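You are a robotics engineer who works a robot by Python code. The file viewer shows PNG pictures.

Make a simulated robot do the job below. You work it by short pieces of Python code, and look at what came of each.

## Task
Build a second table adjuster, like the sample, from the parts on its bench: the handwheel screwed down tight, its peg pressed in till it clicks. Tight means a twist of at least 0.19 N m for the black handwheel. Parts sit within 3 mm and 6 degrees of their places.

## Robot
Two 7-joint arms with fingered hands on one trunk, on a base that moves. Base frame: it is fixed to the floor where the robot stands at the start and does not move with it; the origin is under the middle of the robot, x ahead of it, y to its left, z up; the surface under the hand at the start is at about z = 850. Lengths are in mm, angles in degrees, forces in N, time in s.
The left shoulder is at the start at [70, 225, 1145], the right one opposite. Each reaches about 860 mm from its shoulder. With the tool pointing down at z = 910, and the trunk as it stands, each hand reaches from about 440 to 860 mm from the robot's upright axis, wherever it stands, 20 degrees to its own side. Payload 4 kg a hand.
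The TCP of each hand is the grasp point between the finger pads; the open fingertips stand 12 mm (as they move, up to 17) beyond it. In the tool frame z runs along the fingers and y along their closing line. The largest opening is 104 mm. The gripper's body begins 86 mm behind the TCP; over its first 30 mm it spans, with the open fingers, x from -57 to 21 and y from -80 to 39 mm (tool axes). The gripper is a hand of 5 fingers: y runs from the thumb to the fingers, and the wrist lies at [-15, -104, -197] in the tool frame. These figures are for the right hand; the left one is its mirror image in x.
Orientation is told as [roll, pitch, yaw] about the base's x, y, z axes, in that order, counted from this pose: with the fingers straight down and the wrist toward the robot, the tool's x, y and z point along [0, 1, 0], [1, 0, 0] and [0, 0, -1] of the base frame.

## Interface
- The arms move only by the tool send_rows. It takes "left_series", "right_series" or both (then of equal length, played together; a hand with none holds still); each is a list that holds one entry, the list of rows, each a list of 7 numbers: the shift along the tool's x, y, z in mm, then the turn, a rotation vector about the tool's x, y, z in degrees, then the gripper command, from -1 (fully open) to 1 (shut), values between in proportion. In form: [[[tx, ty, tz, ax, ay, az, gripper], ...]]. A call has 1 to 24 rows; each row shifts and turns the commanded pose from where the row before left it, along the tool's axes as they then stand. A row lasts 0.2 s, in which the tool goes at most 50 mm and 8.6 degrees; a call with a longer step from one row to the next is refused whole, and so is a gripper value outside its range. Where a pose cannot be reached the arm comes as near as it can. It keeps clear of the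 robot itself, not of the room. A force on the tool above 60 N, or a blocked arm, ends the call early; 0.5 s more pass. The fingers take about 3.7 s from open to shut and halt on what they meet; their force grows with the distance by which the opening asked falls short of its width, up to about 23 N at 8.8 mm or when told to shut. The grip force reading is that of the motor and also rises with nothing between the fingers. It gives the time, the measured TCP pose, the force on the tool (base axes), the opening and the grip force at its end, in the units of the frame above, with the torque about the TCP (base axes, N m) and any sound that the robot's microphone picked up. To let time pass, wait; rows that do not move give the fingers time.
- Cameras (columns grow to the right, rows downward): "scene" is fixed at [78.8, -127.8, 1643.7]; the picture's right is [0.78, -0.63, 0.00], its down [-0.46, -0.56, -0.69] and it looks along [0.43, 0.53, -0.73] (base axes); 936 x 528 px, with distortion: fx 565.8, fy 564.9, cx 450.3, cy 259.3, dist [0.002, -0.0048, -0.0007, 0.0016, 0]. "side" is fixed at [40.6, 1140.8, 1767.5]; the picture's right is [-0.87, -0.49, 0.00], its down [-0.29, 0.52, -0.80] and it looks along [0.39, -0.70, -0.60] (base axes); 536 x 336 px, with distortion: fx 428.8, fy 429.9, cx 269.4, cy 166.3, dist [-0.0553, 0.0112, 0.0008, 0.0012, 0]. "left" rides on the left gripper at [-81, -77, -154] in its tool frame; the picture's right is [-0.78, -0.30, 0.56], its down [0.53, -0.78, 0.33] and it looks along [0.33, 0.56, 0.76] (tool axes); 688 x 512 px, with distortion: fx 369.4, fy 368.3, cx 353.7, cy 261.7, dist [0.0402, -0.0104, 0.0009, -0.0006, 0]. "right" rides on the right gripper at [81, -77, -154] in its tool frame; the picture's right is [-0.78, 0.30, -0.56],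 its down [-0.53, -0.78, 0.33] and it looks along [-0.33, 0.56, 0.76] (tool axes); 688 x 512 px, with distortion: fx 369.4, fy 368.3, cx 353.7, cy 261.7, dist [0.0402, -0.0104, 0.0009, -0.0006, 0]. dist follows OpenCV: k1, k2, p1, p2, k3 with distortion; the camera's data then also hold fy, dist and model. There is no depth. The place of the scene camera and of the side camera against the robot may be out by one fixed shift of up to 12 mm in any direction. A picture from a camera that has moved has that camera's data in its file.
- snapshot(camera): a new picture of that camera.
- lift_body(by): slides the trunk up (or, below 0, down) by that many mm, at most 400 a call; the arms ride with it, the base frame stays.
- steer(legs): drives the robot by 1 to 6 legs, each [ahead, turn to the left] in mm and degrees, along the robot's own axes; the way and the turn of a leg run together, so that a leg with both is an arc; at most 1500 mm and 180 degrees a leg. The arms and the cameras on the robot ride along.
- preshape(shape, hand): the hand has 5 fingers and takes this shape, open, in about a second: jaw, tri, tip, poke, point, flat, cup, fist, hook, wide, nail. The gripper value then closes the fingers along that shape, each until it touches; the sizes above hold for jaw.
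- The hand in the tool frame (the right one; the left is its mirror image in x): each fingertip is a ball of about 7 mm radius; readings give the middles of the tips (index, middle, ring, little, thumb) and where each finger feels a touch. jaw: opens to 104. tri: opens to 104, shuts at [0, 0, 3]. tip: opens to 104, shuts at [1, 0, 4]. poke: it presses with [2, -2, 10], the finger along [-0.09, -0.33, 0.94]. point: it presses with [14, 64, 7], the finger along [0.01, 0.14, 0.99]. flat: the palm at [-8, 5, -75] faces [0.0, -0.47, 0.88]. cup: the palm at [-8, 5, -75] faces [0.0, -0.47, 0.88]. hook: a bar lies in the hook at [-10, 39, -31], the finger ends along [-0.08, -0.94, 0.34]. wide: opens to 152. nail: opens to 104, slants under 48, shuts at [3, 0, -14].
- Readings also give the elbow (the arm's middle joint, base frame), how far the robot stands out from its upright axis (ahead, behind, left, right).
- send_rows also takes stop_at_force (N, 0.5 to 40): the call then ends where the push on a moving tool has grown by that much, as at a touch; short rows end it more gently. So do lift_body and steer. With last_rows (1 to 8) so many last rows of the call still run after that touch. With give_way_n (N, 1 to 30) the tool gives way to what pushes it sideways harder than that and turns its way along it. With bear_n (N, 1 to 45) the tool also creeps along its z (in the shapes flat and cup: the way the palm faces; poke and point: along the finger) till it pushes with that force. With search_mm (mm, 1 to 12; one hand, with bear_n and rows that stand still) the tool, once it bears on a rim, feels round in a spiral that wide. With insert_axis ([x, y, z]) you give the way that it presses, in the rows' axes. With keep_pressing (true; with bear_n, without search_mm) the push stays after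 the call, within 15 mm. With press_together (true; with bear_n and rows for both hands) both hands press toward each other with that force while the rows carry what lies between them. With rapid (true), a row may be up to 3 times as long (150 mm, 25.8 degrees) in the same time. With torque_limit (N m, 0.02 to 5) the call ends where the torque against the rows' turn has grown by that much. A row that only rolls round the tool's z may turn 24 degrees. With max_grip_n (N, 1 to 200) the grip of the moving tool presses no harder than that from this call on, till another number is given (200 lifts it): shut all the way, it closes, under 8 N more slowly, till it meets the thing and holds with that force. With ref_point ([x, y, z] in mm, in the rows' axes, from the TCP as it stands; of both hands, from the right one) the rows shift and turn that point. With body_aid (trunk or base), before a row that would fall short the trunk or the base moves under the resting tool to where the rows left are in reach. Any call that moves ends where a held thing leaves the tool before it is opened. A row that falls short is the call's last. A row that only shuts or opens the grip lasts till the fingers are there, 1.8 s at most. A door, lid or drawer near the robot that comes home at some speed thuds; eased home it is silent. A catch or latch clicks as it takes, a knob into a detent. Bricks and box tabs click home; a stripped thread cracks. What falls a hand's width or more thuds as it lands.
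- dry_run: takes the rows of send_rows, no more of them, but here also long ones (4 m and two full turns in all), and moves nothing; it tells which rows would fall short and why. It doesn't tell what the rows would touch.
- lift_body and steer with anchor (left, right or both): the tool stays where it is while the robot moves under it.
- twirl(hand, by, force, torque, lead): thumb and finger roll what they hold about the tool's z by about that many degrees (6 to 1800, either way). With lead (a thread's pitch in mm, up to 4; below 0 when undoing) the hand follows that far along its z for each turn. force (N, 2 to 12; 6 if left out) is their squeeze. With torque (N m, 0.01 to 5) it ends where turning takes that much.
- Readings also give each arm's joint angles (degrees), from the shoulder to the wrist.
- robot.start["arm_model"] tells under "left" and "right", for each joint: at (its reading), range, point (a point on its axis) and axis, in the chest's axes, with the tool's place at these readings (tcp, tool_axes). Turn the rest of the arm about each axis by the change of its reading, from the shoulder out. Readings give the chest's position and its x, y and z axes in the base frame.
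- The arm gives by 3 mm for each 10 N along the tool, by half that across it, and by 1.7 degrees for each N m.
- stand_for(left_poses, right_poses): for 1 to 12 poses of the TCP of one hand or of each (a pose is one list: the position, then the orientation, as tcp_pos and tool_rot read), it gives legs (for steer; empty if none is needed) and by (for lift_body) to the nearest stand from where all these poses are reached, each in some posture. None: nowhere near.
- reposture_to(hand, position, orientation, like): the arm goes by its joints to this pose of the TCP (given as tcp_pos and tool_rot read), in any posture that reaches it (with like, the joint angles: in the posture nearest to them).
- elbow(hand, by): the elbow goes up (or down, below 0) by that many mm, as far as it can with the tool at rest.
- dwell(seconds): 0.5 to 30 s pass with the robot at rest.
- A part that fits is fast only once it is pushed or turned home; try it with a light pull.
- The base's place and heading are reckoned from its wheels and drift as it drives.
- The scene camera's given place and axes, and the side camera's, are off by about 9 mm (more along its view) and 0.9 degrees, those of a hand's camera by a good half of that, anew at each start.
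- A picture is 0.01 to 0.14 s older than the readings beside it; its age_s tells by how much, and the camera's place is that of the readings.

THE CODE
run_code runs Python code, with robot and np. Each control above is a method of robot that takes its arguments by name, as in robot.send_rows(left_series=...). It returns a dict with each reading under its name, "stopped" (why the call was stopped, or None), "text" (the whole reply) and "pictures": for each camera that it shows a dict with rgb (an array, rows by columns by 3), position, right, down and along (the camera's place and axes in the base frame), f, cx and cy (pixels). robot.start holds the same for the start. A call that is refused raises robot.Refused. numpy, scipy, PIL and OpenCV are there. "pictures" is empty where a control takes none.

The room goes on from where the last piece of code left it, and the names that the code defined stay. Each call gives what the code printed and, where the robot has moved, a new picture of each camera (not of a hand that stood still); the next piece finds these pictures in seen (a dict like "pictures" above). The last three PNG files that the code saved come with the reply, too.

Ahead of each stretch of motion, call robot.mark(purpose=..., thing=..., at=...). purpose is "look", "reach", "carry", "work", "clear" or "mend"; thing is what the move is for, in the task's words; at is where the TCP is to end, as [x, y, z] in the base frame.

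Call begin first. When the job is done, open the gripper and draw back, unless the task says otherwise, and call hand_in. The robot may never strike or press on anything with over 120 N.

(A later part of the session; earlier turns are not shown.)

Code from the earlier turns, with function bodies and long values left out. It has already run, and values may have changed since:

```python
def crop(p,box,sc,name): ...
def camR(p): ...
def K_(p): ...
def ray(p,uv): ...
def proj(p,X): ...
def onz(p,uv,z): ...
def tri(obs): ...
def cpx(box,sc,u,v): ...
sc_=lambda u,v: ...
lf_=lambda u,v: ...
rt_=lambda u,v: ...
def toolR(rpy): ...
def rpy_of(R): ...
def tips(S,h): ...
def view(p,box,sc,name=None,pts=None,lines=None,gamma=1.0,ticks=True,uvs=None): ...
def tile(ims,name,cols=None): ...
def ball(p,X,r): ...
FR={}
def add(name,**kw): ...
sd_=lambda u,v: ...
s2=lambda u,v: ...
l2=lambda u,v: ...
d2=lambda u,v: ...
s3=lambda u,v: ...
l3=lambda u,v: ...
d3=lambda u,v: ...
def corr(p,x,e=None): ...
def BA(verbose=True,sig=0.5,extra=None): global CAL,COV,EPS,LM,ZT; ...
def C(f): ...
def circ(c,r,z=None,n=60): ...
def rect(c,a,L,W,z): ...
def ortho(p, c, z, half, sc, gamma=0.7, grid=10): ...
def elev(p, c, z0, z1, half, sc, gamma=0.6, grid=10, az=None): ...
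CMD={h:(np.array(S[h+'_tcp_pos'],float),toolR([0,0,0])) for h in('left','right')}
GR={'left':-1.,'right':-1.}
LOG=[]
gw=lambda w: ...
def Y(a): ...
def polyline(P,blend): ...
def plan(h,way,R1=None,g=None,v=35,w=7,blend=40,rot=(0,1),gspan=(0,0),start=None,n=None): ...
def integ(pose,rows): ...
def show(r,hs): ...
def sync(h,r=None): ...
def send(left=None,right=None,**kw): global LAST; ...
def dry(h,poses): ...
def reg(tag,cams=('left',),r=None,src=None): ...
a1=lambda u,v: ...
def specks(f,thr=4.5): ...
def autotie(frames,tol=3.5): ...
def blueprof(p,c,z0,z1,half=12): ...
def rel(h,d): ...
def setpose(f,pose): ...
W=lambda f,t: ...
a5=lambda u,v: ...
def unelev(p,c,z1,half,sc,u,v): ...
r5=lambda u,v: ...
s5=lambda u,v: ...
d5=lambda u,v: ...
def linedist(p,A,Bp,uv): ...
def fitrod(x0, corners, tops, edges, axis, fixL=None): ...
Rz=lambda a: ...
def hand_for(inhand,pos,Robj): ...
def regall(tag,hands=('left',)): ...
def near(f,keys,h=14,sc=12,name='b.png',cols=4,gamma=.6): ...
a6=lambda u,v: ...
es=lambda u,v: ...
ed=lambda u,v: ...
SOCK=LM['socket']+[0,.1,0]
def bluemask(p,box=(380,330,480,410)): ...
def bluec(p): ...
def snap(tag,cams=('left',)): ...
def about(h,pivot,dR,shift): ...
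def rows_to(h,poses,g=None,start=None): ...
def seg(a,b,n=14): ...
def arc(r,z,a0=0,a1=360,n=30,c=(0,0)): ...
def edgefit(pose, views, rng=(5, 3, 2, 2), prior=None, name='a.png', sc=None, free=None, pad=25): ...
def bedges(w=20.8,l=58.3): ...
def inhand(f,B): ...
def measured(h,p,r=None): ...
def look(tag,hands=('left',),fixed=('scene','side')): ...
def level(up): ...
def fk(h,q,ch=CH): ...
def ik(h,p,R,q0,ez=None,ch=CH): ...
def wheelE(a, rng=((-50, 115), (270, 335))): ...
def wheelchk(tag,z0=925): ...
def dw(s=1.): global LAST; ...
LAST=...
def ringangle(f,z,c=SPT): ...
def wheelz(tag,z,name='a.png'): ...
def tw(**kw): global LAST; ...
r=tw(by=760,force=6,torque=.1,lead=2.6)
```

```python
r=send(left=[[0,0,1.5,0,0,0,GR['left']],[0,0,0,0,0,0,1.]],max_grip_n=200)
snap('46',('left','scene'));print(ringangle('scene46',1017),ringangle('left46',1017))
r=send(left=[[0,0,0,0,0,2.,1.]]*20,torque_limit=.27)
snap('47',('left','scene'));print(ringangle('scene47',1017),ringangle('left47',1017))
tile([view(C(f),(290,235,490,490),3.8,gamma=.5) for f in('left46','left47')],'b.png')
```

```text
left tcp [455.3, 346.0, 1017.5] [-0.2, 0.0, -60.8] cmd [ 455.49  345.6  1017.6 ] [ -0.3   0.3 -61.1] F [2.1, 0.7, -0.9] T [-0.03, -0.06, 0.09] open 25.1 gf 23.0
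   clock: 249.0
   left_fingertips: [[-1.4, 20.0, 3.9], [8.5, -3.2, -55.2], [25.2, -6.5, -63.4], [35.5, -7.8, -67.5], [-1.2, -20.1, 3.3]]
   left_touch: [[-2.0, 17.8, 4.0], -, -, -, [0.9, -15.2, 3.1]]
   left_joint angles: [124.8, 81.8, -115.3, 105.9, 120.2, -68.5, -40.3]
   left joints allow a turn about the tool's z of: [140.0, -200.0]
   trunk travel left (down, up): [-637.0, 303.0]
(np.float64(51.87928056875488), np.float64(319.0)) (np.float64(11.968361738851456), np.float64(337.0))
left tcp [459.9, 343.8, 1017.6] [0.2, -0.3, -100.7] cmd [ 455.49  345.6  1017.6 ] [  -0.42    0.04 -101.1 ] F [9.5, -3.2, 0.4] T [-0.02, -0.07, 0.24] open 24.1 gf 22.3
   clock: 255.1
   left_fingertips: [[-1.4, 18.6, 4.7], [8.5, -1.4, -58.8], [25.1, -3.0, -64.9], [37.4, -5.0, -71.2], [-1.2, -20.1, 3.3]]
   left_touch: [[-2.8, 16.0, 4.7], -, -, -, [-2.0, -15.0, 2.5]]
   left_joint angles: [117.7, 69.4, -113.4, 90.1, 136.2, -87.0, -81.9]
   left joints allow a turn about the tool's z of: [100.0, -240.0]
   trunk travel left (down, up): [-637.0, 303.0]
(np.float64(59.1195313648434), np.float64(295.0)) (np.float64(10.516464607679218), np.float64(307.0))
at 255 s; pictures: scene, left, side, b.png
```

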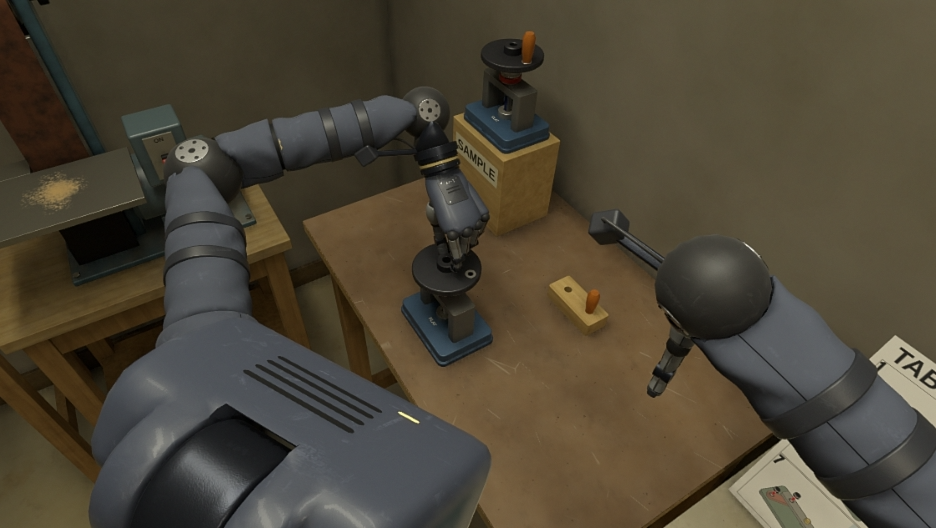

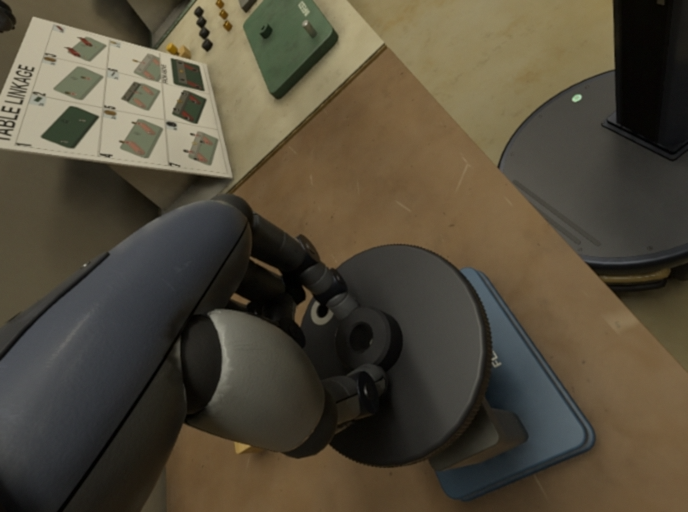

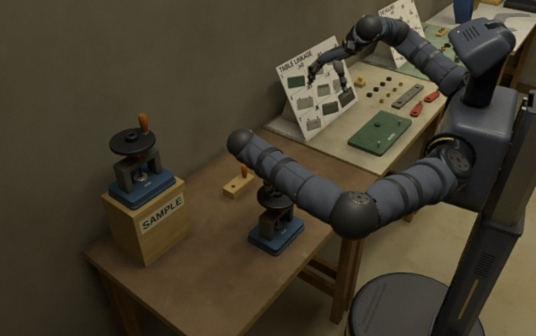

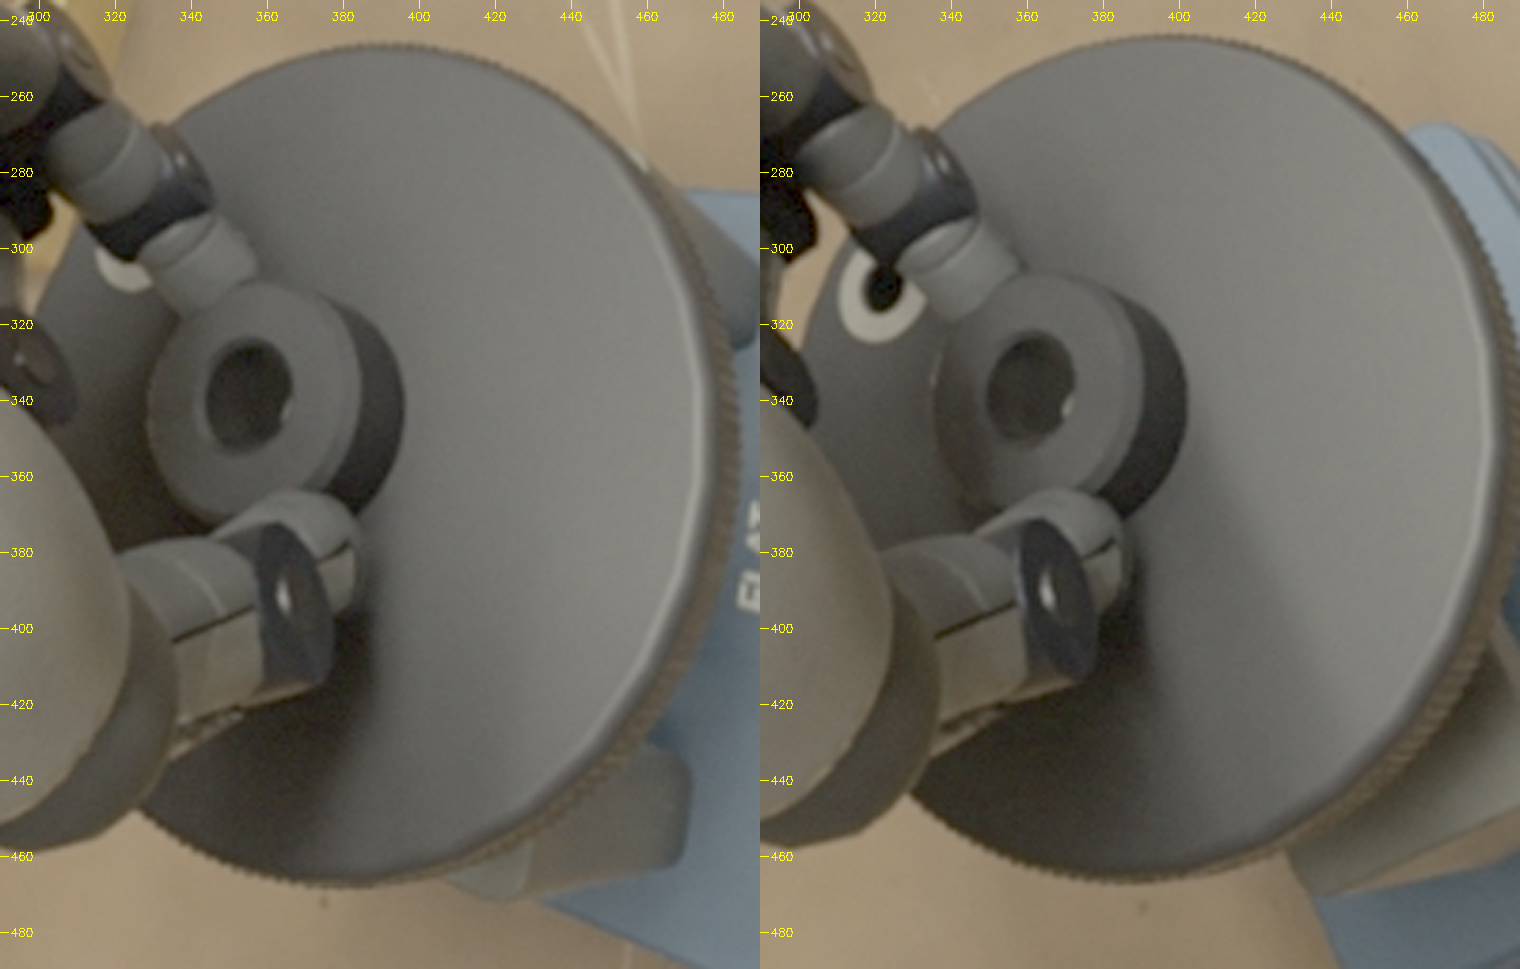

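```python
for k in range(4): dw(.5)
```

```text
dwell [459.7, 344.0, 1017.6] meanF [8.5, -2.02, 0.44] T [-0.01, -0.05, 0.21] {'left_mean force': [8.5, -2.02, 0.44]}
dwell [459.6, 344.0, 1017.6] meanF [8.65, -1.46, 0.4] T [-0.06, -0.04, 0.18] {'left_mean force': [8.65, -1.46, 0.4]}
dwell [459.5, 343.9, 1017.6] meanF [8.26, -1.64, 0.05] T [-0.02, -0.04, 0.18] {'left_mean force': [8.26, -1.64, 0.05]}
dwell [457.2, 344.6, 1017.0] meanF [7.92, -2.02, 0.09] T [0.02, -0.02, 0.09] {'left_mean force': [7.92, -2.02, 0.09]}
at 257 s; pictures: scene, side
```

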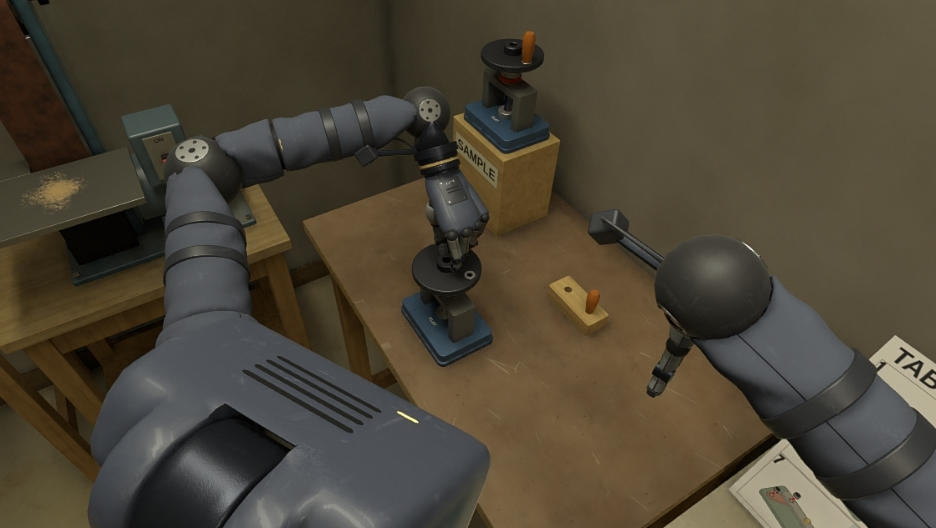

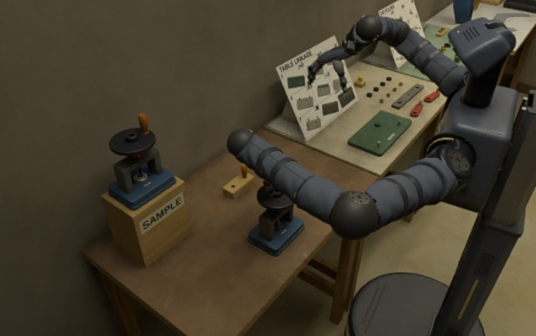

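```python
r=send(left=[[0,0,0,0,0,0,gw(50)]])
if r['left_opening']>42:
    robot.mark(purpose='reach',thing='black handwheel',at=[455,345,1003])
    r=send(left=plan('left',[rel('left',[0,0,14]),[455.0,345.0,1034]],Y(-30),v=8,w=8.3,blend=3,rot=(.15,1)))
    r=robot.preshape(shape='wide',hand='left');LAST=r;GR['left']=-1.;show(r,['left'])
    snap('48',('left','scene','side'));print(measured('left',FR['left48'][1])[0])
    B=wheelz('48',1016.5)
    Bl=edgefit((B[0]+[0,0,.8],Rz(-30)),[(C('left48'),[arc(6.5,-.4,0,350,24),arc(54.3,-14.3,-40,75,30)])],rng=(4,3,2),free=[0,1],name=None);print(inhand('left48',Bl)[0])
```

```text
left tcp [458.6, 344.6, 1016.5] [-0.1, 0.0, -101.0] cmd [ 455.49  345.6  1017.6 ] [  -0.42    0.04 -101.1 ] F [0.9, -0.3, 0.6] T [0.01, 0.04, 0.0] open 49.9 gf 0.0
   clock: 259.6
   left_mean force: [1.01, 0.03, -0.48]
   left_fingertips: [[0.5, 32.1, 3.9], [7.3, -4.7, -47.1], [24.8, -6.6, -56.6], [37.2, -7.2, -61.4], [0.0, -33.2, 3.1]]
   left_joint angles: [117.5, 68.9, -113.3, 89.7, 136.3, -87.3, -82.0]
   left joints allow a turn about the tool's z of: [100.0, -240.0]
   trunk travel left (down, up): [-637.0, 303.0]
left tcp [455.2, 345.1, 1034.2] [-0.1, -0.1, -29.8] cmd [ 455.  345. 1034.] [  0.   0. -30.] F [-0.1, 0.7, -0.7] T [0.01, 0.0, -0.04] open 49.9 gf 0.1
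   clock: 262.7
   left_fingertips: [[0.5, 32.1, 3.9], [7.3, -4.7, -47.1], [24.4, -7.4, -56.2], [37.2, -7.2, -61.4], [0.0, -33.2, 3.1]]
   left_joint angles: [123.9, 86.7, -108.2, 117.8, 97.9, -65.8, 2.1]
   left joints allow a turn about the tool's z of: [170.0, -170.0]
   trunk travel left (down, up): [-637.0, 303.0]
left tcp [455.1, 345.1, 1033.8] [-0.1, -0.3, -30.1] cmd [ 455.  345. 1034.] [  0.   0. -30.] F [0.7, -0.4, 0.7] T [0.05, -0.01, 0.0] open 149.3 gf 0.1
   clock: 263.7
   left_fingertips: [[-5.9, 81.3, -12.5], [12.4, 76.4, -9.8], [29.7, 78.4, -12.7], [46.1, 68.9, -27.9], [1.3, -82.0, -12.6]]
   left_joint angles: [123.9, 86.7, -108.2, 117.8, 98.0, -65.8, 1.9]
   trunk travel left (down, up): [-637.0, 303.0]
[ 454.79  345.67 1033.74]
pos [ 454.7   345.17 1016.44] rot [0. 0. 0.] up [0.0, 0.0, 1.0] sd [0.22 0.23 0.26] med 0.5705383678250385
ring (np.float64(66.30621831115724), np.float64(301.0)) (np.float64(70.19231179853413), np.float64(300.0))
pos [ 453.54  344.76 1017.24] rot [  0.   0. -30.] up [0.0, 0.0, 1.0] sd [0.08 0.08] med 0.5766647025524527
[-0.94 -1.15 16.76]
at 264 s; pictures: scene, left, side, a.png
```

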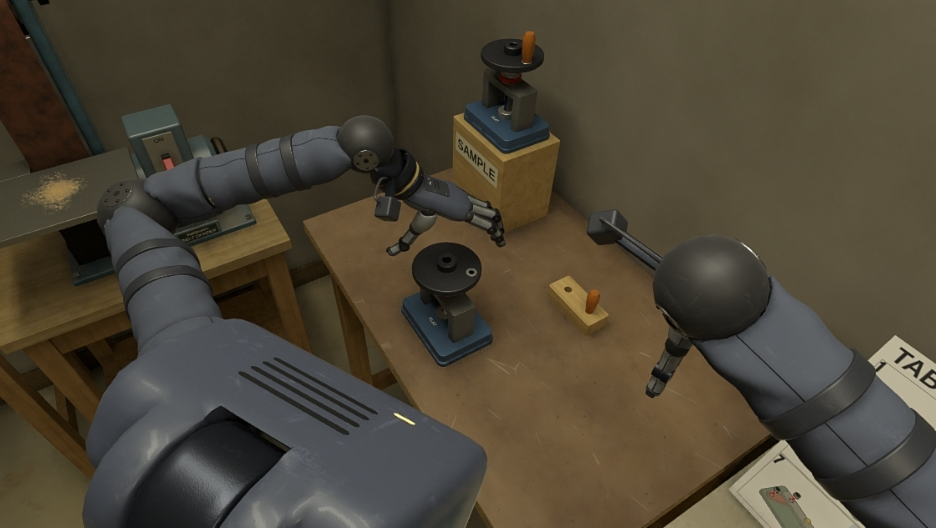

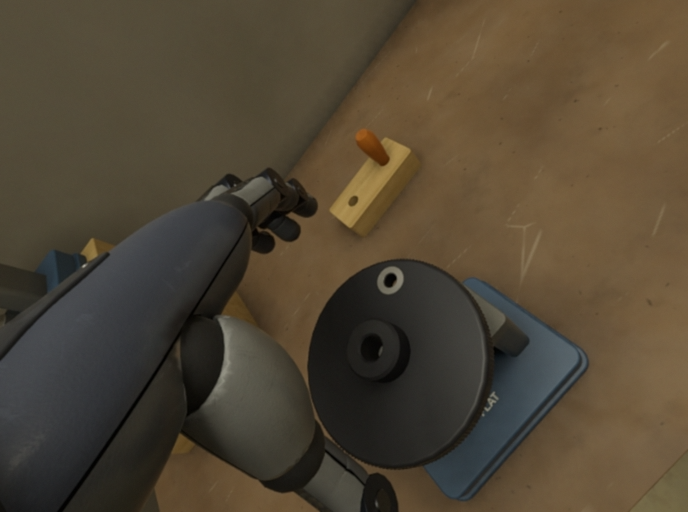

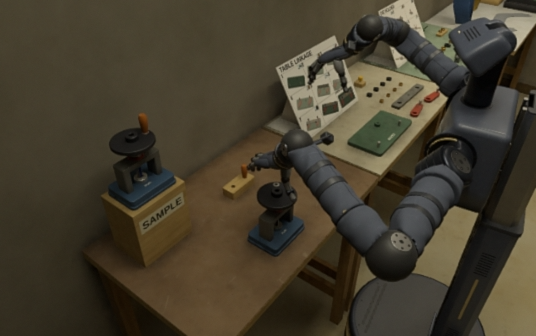

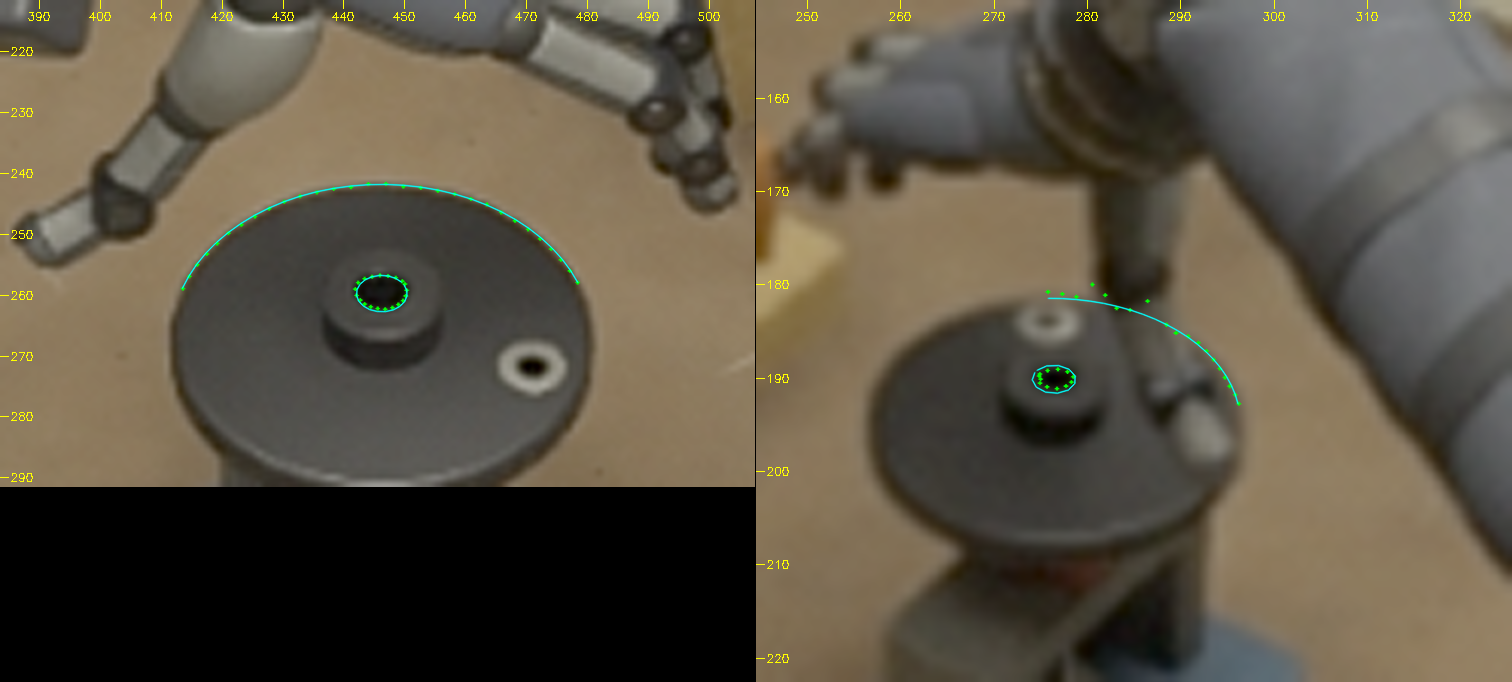

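```python
p1=CMD['left'][0]+Y(-30)@[-1.8,-.5,0]
r=send(left=plan('left',[[p1[0],p1[1],1003]],g=-.62,v=10)+[[0,0,0,0,0,0,-.57]])
```

```text
left tcp [453.0, 344.8, 1001.8] [-0.1, -0.3, -30.1] cmd [ 453.67  343.69 1003.  ] [  0.   0. -30.] F [-0.1, 0.5, -0.6] T [-0.01, 0.0, 0.01] open 120.3 gf 0.0
   clock: 266.0
   left_fingertips: [[-5.9, 63.3, -0.5], [10.7, 65.3, -0.8], [26.6, 67.1, -3.9], [43.0, 64.4, -24.0], [-0.4, -61.8, -1.0]]
   left_touch: [-, -, -, -, [0.0, -53.9, -1.0]]
   left_joint angles: [120.3, 88.1, -109.9, 119.6, 94.9, -61.4, 2.0]
   left joints allow a turn about the tool's z of: [180.0, -160.0]
   trunk travel left (down, up): [-637.0, 303.0]
at 266 s; pictures: scene, left, side
```

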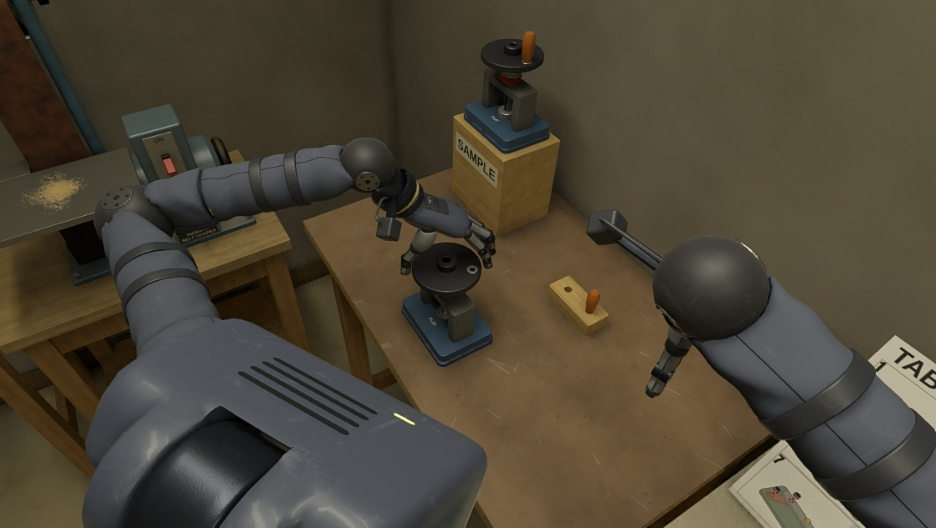

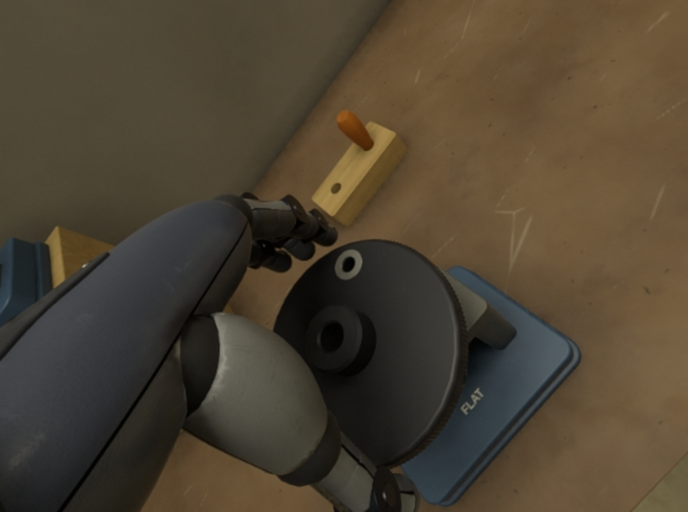

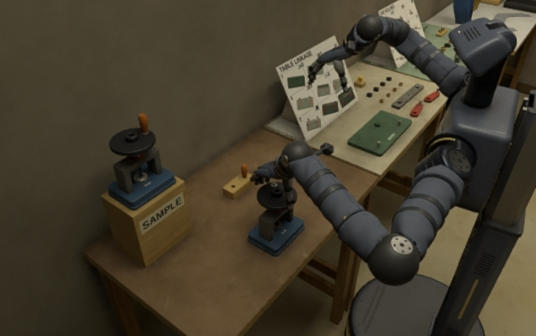

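```python
r=send(left=[[0,-.5,1.3,0,0,0,-.57],[0,0,1.2,0,0,0,-.57],[0,0,0,0,0,0,1.]],max_grip_n=14)
snap('49',('left','scene'));print(ringangle('scene49',1017),ringangle('left49',1017))
```

```text
left tcp [453.3, 344.0, 1001.0] [-0.1, -0.3, -30.1] cmd [ 453.23  343.94 1000.5 ] [  0.   0. -30.] F [1.3, -0.6, 3.0] T [0.01, 0.1, -0.02] open 99.7 gf 14.1
   clock: 267.8
   left_fingertips: [[-5.8, 61.6, 2.2], [11.0, 58.9, 3.0], [27.4, 55.1, 1.2], [42.5, 50.5, -15.1], [-0.2, -61.4, 1.3]]
   left_touch: [[-5.4, 55.5, -2.2], [9.3, 55.1, 2.5], [24.4, 49.8, 0.4], -, [-1.8, -54.0, -2.4]]
   left_joint angles: [120.1, 88.1, -109.9, 119.7, 94.7, -61.3, 2.1]
   left joints allow a turn about the tool's z of: [180.0, -160.0]
   trunk travel left (down, up): [-637.0, 303.0]
(np.float64(50.59470302236094), np.float64(312.0)) (np.float64(52.66769259605012), np.float64(312.0))
at 268 s; pictures: scene, left, side
```

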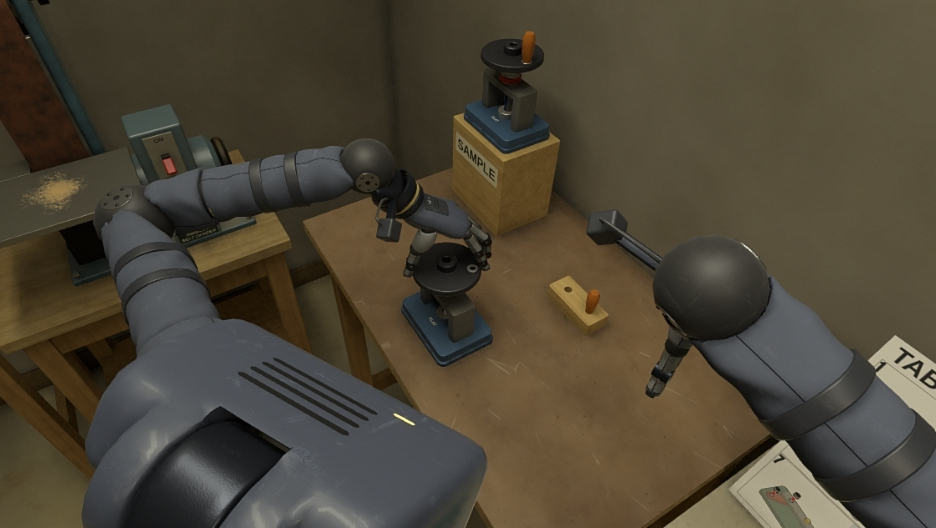

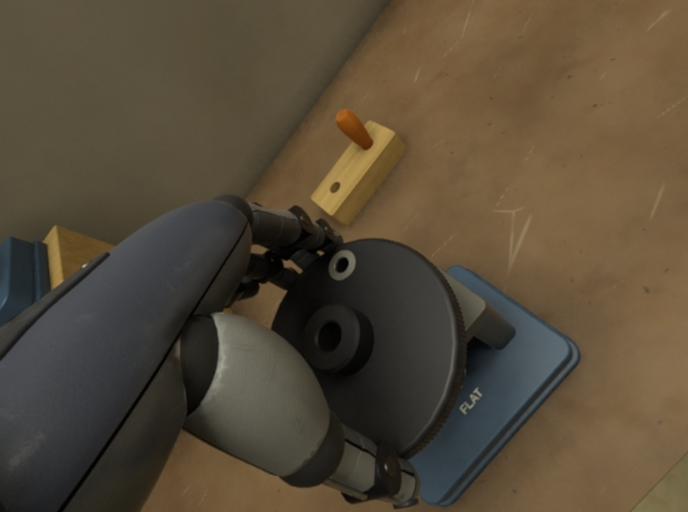

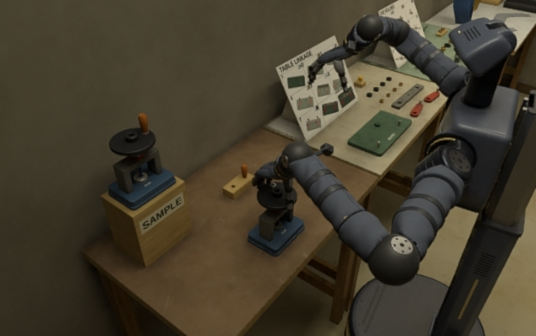

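```python
robot.mark(purpose='work',thing='black handwheel',at=[453,344,1001])
piv=CMD['left'][0]+Y(-30)@[.9,0,0]
ps=[about('left',piv,Rz(-a),np.zeros(3)) for a in np.cumsum([3]*4+[1.5]*20)]
r=send(left=rows_to('left',ps),torque_limit=.28)
look('50');print(ringangle('scene50',1017),ringangle('left50',1017))
for k in range(3): dw(.5)
```

```text
STOPPED stopped in row 23 (left hand): the torque grew by the amount asked; the commanded pose is now the measured one
left tcp [453.4, 343.7, 1002.4] [0.3, -0.1, -69.0] cmd [ 453.4  343.7 1002.4] [  0.3  -0.1 -69. ] F [-1.0, 0.1, 0.7] T [-0.02, 0.04, 0.14] open 101.7 gf 14.1
   clock: 276.5
   left_fingertips: [[-5.4, 60.3, 2.4], [11.4, 58.6, 3.6], [26.8, 53.8, 1.4], [42.5, 50.5, -15.1], [0.7, -62.3, 1.2]]
   left_touch: [[-6.0, 54.1, -0.5], [9.7, 54.3, 3.5], [24.8, 48.4, 1.2], -, [1.2, -55.2, -1.2]]
   left_joint angles: [114.2, 81.0, -106.8, 104.1, 122.8, -70.4, -49.7]
   left joints allow a turn about the tool's z of: [140.0, -200.0]
   trunk travel left (down, up): [-637.0, 303.0]
   stopped in row 23 (left hand): the torque grew by the amount asked; the commanded pose is now the measured one
left measured [ 453.18  344.6  1002.58] [  0.33  -0.08 -69.  ]
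(np.float64(44.535407003305046), np.float64(273.0)) (np.float64(19.59583343153987), np.float64(273.0))
dwell [453.5, 343.8, 1002.2] meanF [-0.78, -0.58, 0.88] T [-0.11, 0.02, 0.09] {'left_mean force': [-0.78, -0.58, 0.88]}
dwell [453.5, 343.8, 1002.2] meanF [-0.43, -0.94, 0.82] T [-0.03, 0.0, 0.01] {'left_mean force': [-0.43, -0.94, 0.82]}
dwell [453.6, 343.8, 1002.2] meanF [-0.8, -0.48, 0.43] T [-0.01, 0.03, 0.06] {'left_mean force': [-0.8, -0.48, 0.43]}
at 278 s; pictures: scene, left, side
```

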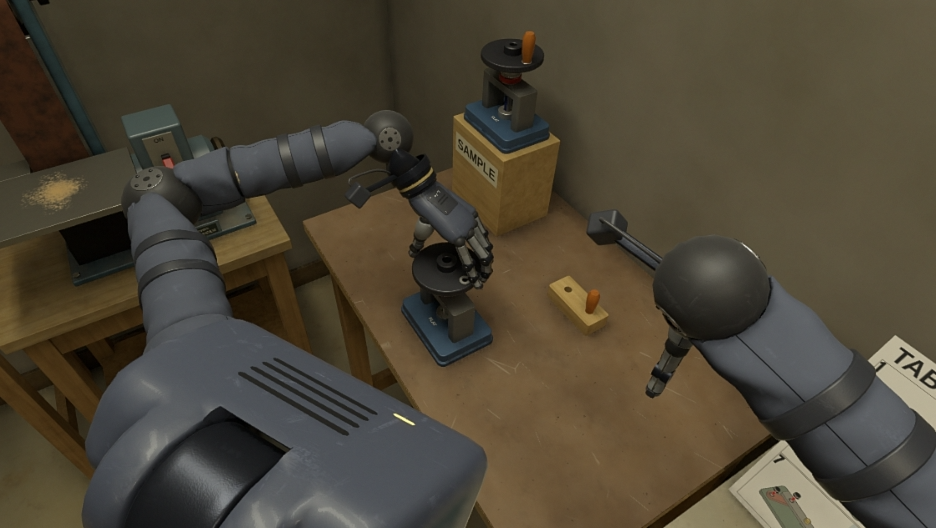

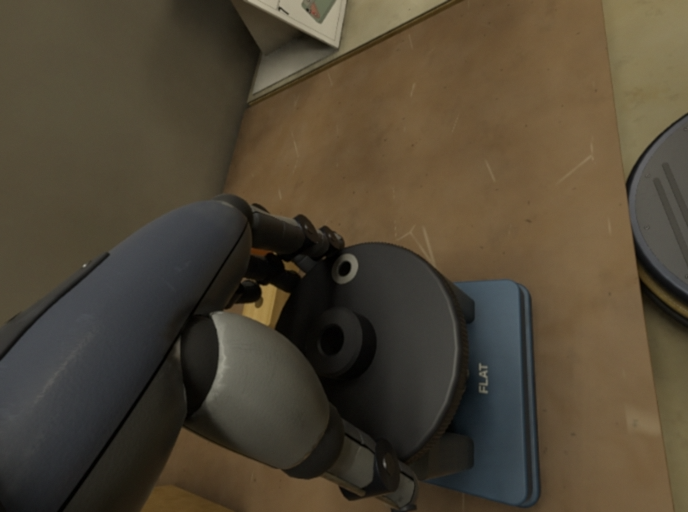

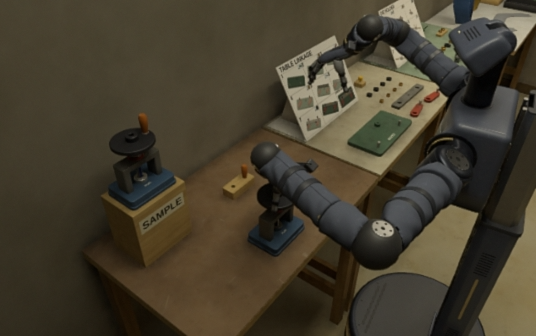

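```python
print([k for k in LOG[-1] if 'sound' in k],[ (x['clock'],x[k]) for x in LOG for k in x if 'sound' in k])
tags=('22','29','42','48','50')
tile([elev(C(c+t),SOCK,855,935,24,6,.45,grid=0) for c in('scene','side') for t in tags],'a.png',5)
tile([view(C('scene'+t),(392,230,502,375),5,gamma=.7) for t in('22','50')],'b.png')
```

```text
[] []
at 278 s; pictures: a.png, b.png
```

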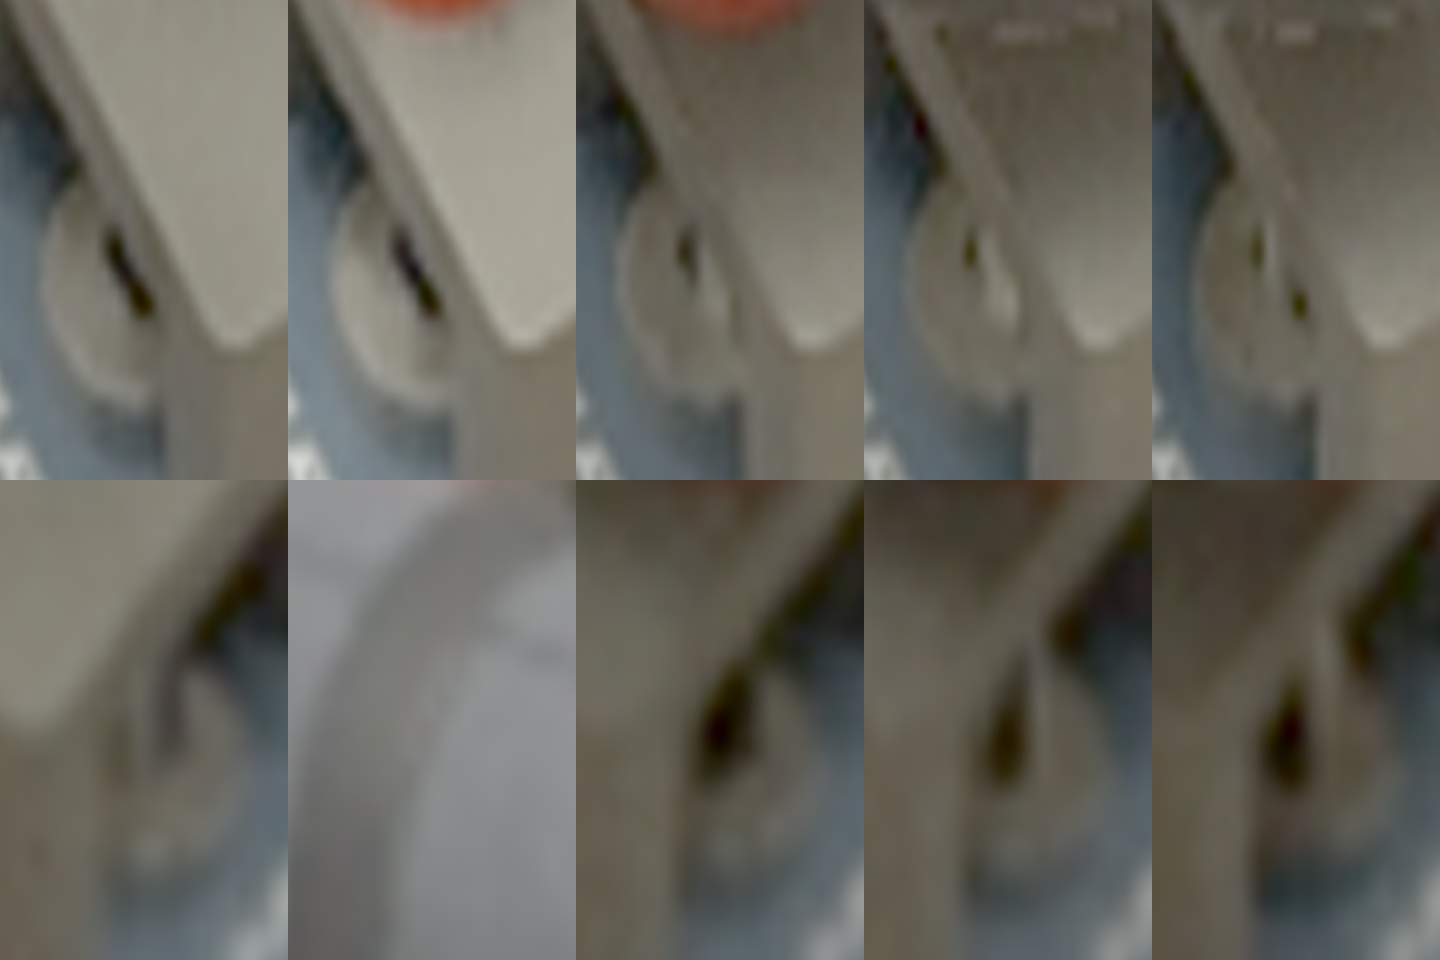

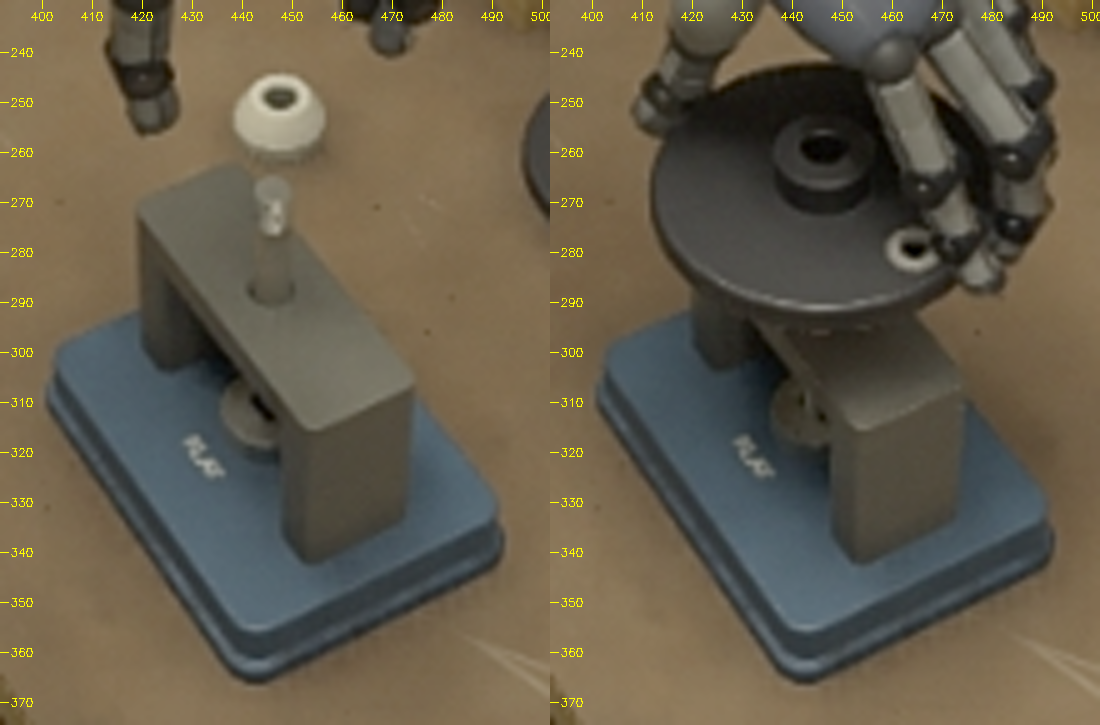

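```python
CMD['left']=(np.array([453.5,344.1,1002.3]),toolR([.3,-.1,-69]))
robot.mark(purpose='work',thing='spindle, flat toward the FLAT mark',at=[453,344,1002])
piv=CMD['left'][0]+Y(-69)@[.9,0,0]
ps=[about('left',piv,Rz(a),np.zeros(3)) for a in np.cumsum([1,1,1.5,1.5])]
r=send(left=rows_to('left',ps),torque_limit=.16)
if not r['stopped'] and r['left_ft_torque'][2]>-.08:
    ps=[about('left',piv,Rz(a),np.zeros(3)) for a in np.cumsum([2,3]+[4]*10+[3,2])]
    r=send(left=rows_to('left',ps),torque_limit=.1)
look('51');print(ringangle('scene51',1017),ringangle('left51',1017))
tags=('22','50','51')
tile([elev(C(c+t),SOCK,855,935,24,6,.45,grid=0) for c in('scene','side') for t in tags],'a.png',3)
```

```text
STOPPED stopped in row 3 (left hand): the torque grew by the amount asked; the commanded pose is now the measured one
left tcp [453.5, 343.8, 1002.2] [0.2, -0.4, -68.5] cmd [ 453.5  343.8 1002.2] [  0.2  -0.4 -68.5] F [0.7, -0.6, 1.6] T [0.0, 0.04, -0.06] open 103.3 gf 14.5
   clock: 278.9
   left_fingertips: [[-5.4, 60.3, 2.4], [11.7, 57.7, 2.7], [28.2, 53.6, 0.9], [42.5, 50.5, -15.1], [-0.3, -60.8, 0.7]]
   left_touch: [[-4.7, 53.7, -0.3], [11.9, 53.7, 2.5], [25.5, 49.0, 0.7], -, [-0.1, -55.0, -0.8]]
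   left_joint angles: [113.9, 81.3, -106.5, 104.3, 122.7, -70.1, -49.2]
   left joints allow a turn about the tool's z of: [140.0, -200.0]
   trunk travel left (down, up): [-637.0, 303.0]
   stopped in row 3 (left hand): the torque grew by the amount asked; the commanded pose is now the measured one
left measured [ 453.34  343.92 1002.58] [  0.17  -0.39 -68.58]
(np.float64(46.67221599811612), np.float64(273.0)) (np.float64(39.68365599404091), np.float64(274.0))
at 279 s; pictures: scene, side, a.png
```

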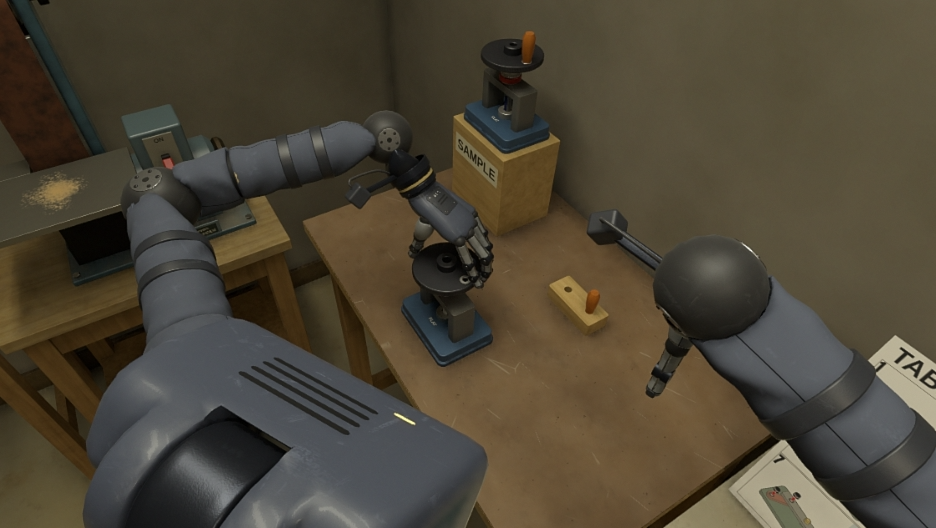

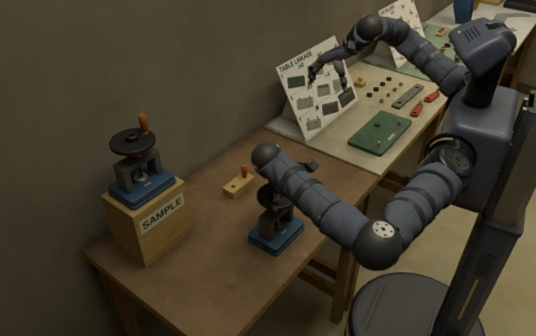

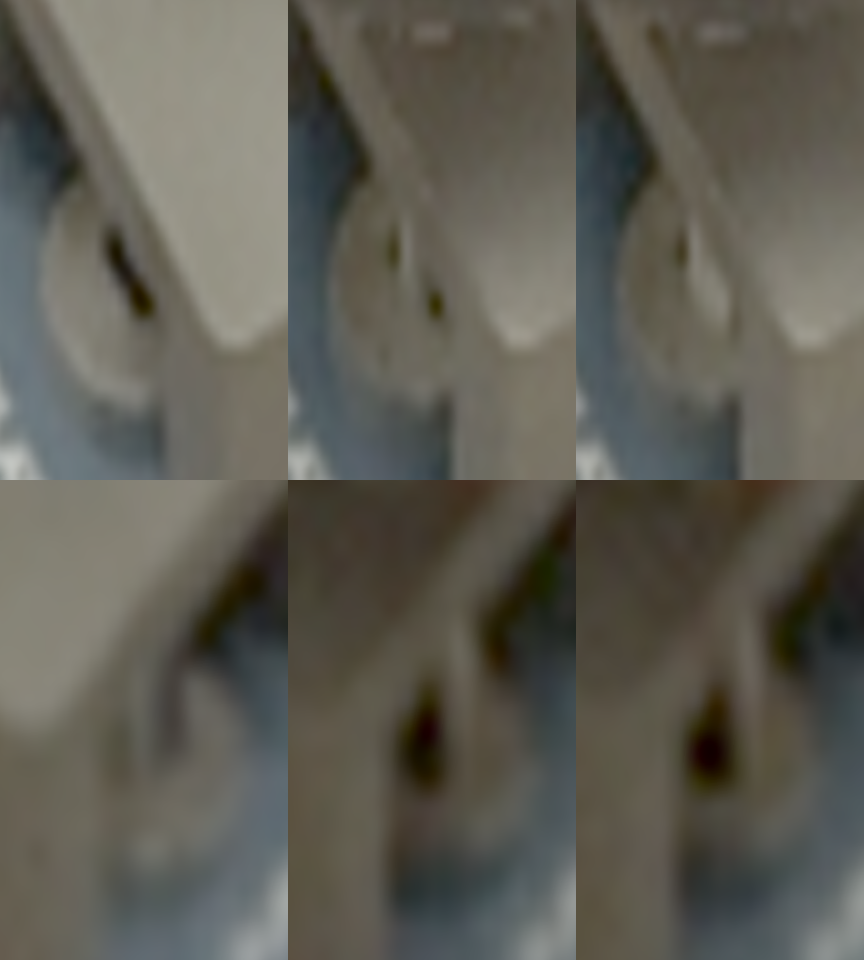

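```python
CMD['left']=(np.array([453.5,344.0,1002.3]),toolR([.2,-.3,-68.5]))
robot.mark(purpose='look',thing="spindle's flat",at=[385,350,1032])
r=send(left=[[0,0,0,0,0,0,-.72]])
if r['left_opening']>122:
    r=send(left=plan('left',[rel('left',[0,0,33]),[385,350,1035]],Y(-60),v=22,blend=12,rot=(.3,1)))
    snap('52',('left','scene','side'));print(measured('left',FR['left52'][1])[0])
    print(ringangle('scene52',1017),ringangle('left52',1017))
    d=C('left52')['position']-SOCK;print('az',np.degrees(np.arctan2(d[1],d[0]))%360)
    tile([elev(C('left52'),SOCK,860,940,24,12,.5,grid=2),ortho(C('left52'),SOCK,SOCK[2],20,20,.5,grid=2)],'a.png')
```

```text
left tcp [453.5, 343.9, 1001.9] [0.2, -0.3, -68.3] cmd [ 453.5  344.  1002.3] [  0.2  -0.3 -68.5] F [-0.1, 0.7, -0.1] T [0.0, 0.0, 0.01] open 132.2 gf 0.0
   clock: 280.4
   left_mean force: [-0.07, -0.19, 0.08]
   left_fingertips: [[-6.3, 72.5, -5.0], [10.6, 72.7, -4.9], [28.0, 73.1, -7.9], [42.6, 67.1, -27.7], [-0.9, -73.1, -5.9]]
   left_joint angles: [113.9, 81.3, -106.5, 104.4, 122.5, -70.0, -49.1]
   left joints allow a turn about the tool's z of: [140.0, -200.0]
   trunk travel left (down, up): [-637.0, 303.0]
left tcp [384.2, 349.3, 1034.8] [0.1, -0.2, -60.2] cmd [ 385.  350. 1035.] [  0.   0. -60.] F [0.2, -0.8, -0.4] T [-0.03, -0.01, -0.02] open 132.4 gf 0.1
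   clock: 282.1
   left_fingertips: [[-6.3, 72.5, -5.0], [11.5, 71.7, -4.4], [28.0, 73.1, -7.9], [42.6, 67.1, -27.7], [-0.2, -73.3, -5.7]]
   left_joint angles: [118.1, 94.0, -99.6, 118.0, 118.0, -76.0, -34.4]
   left joints allow a turn about the tool's z of: [150.0, -180.0]
   trunk travel left (down, up): [-637.0, 303.0]
[ 384.25  349.47 1034.35]
(np.float64(50.321511576895205), np.float64(275.0)) (np.float64(31.456534878421053), np.float64(274.0))
az 171.6516632334795
at 282 s; pictures: scene, left, side, a.png
```

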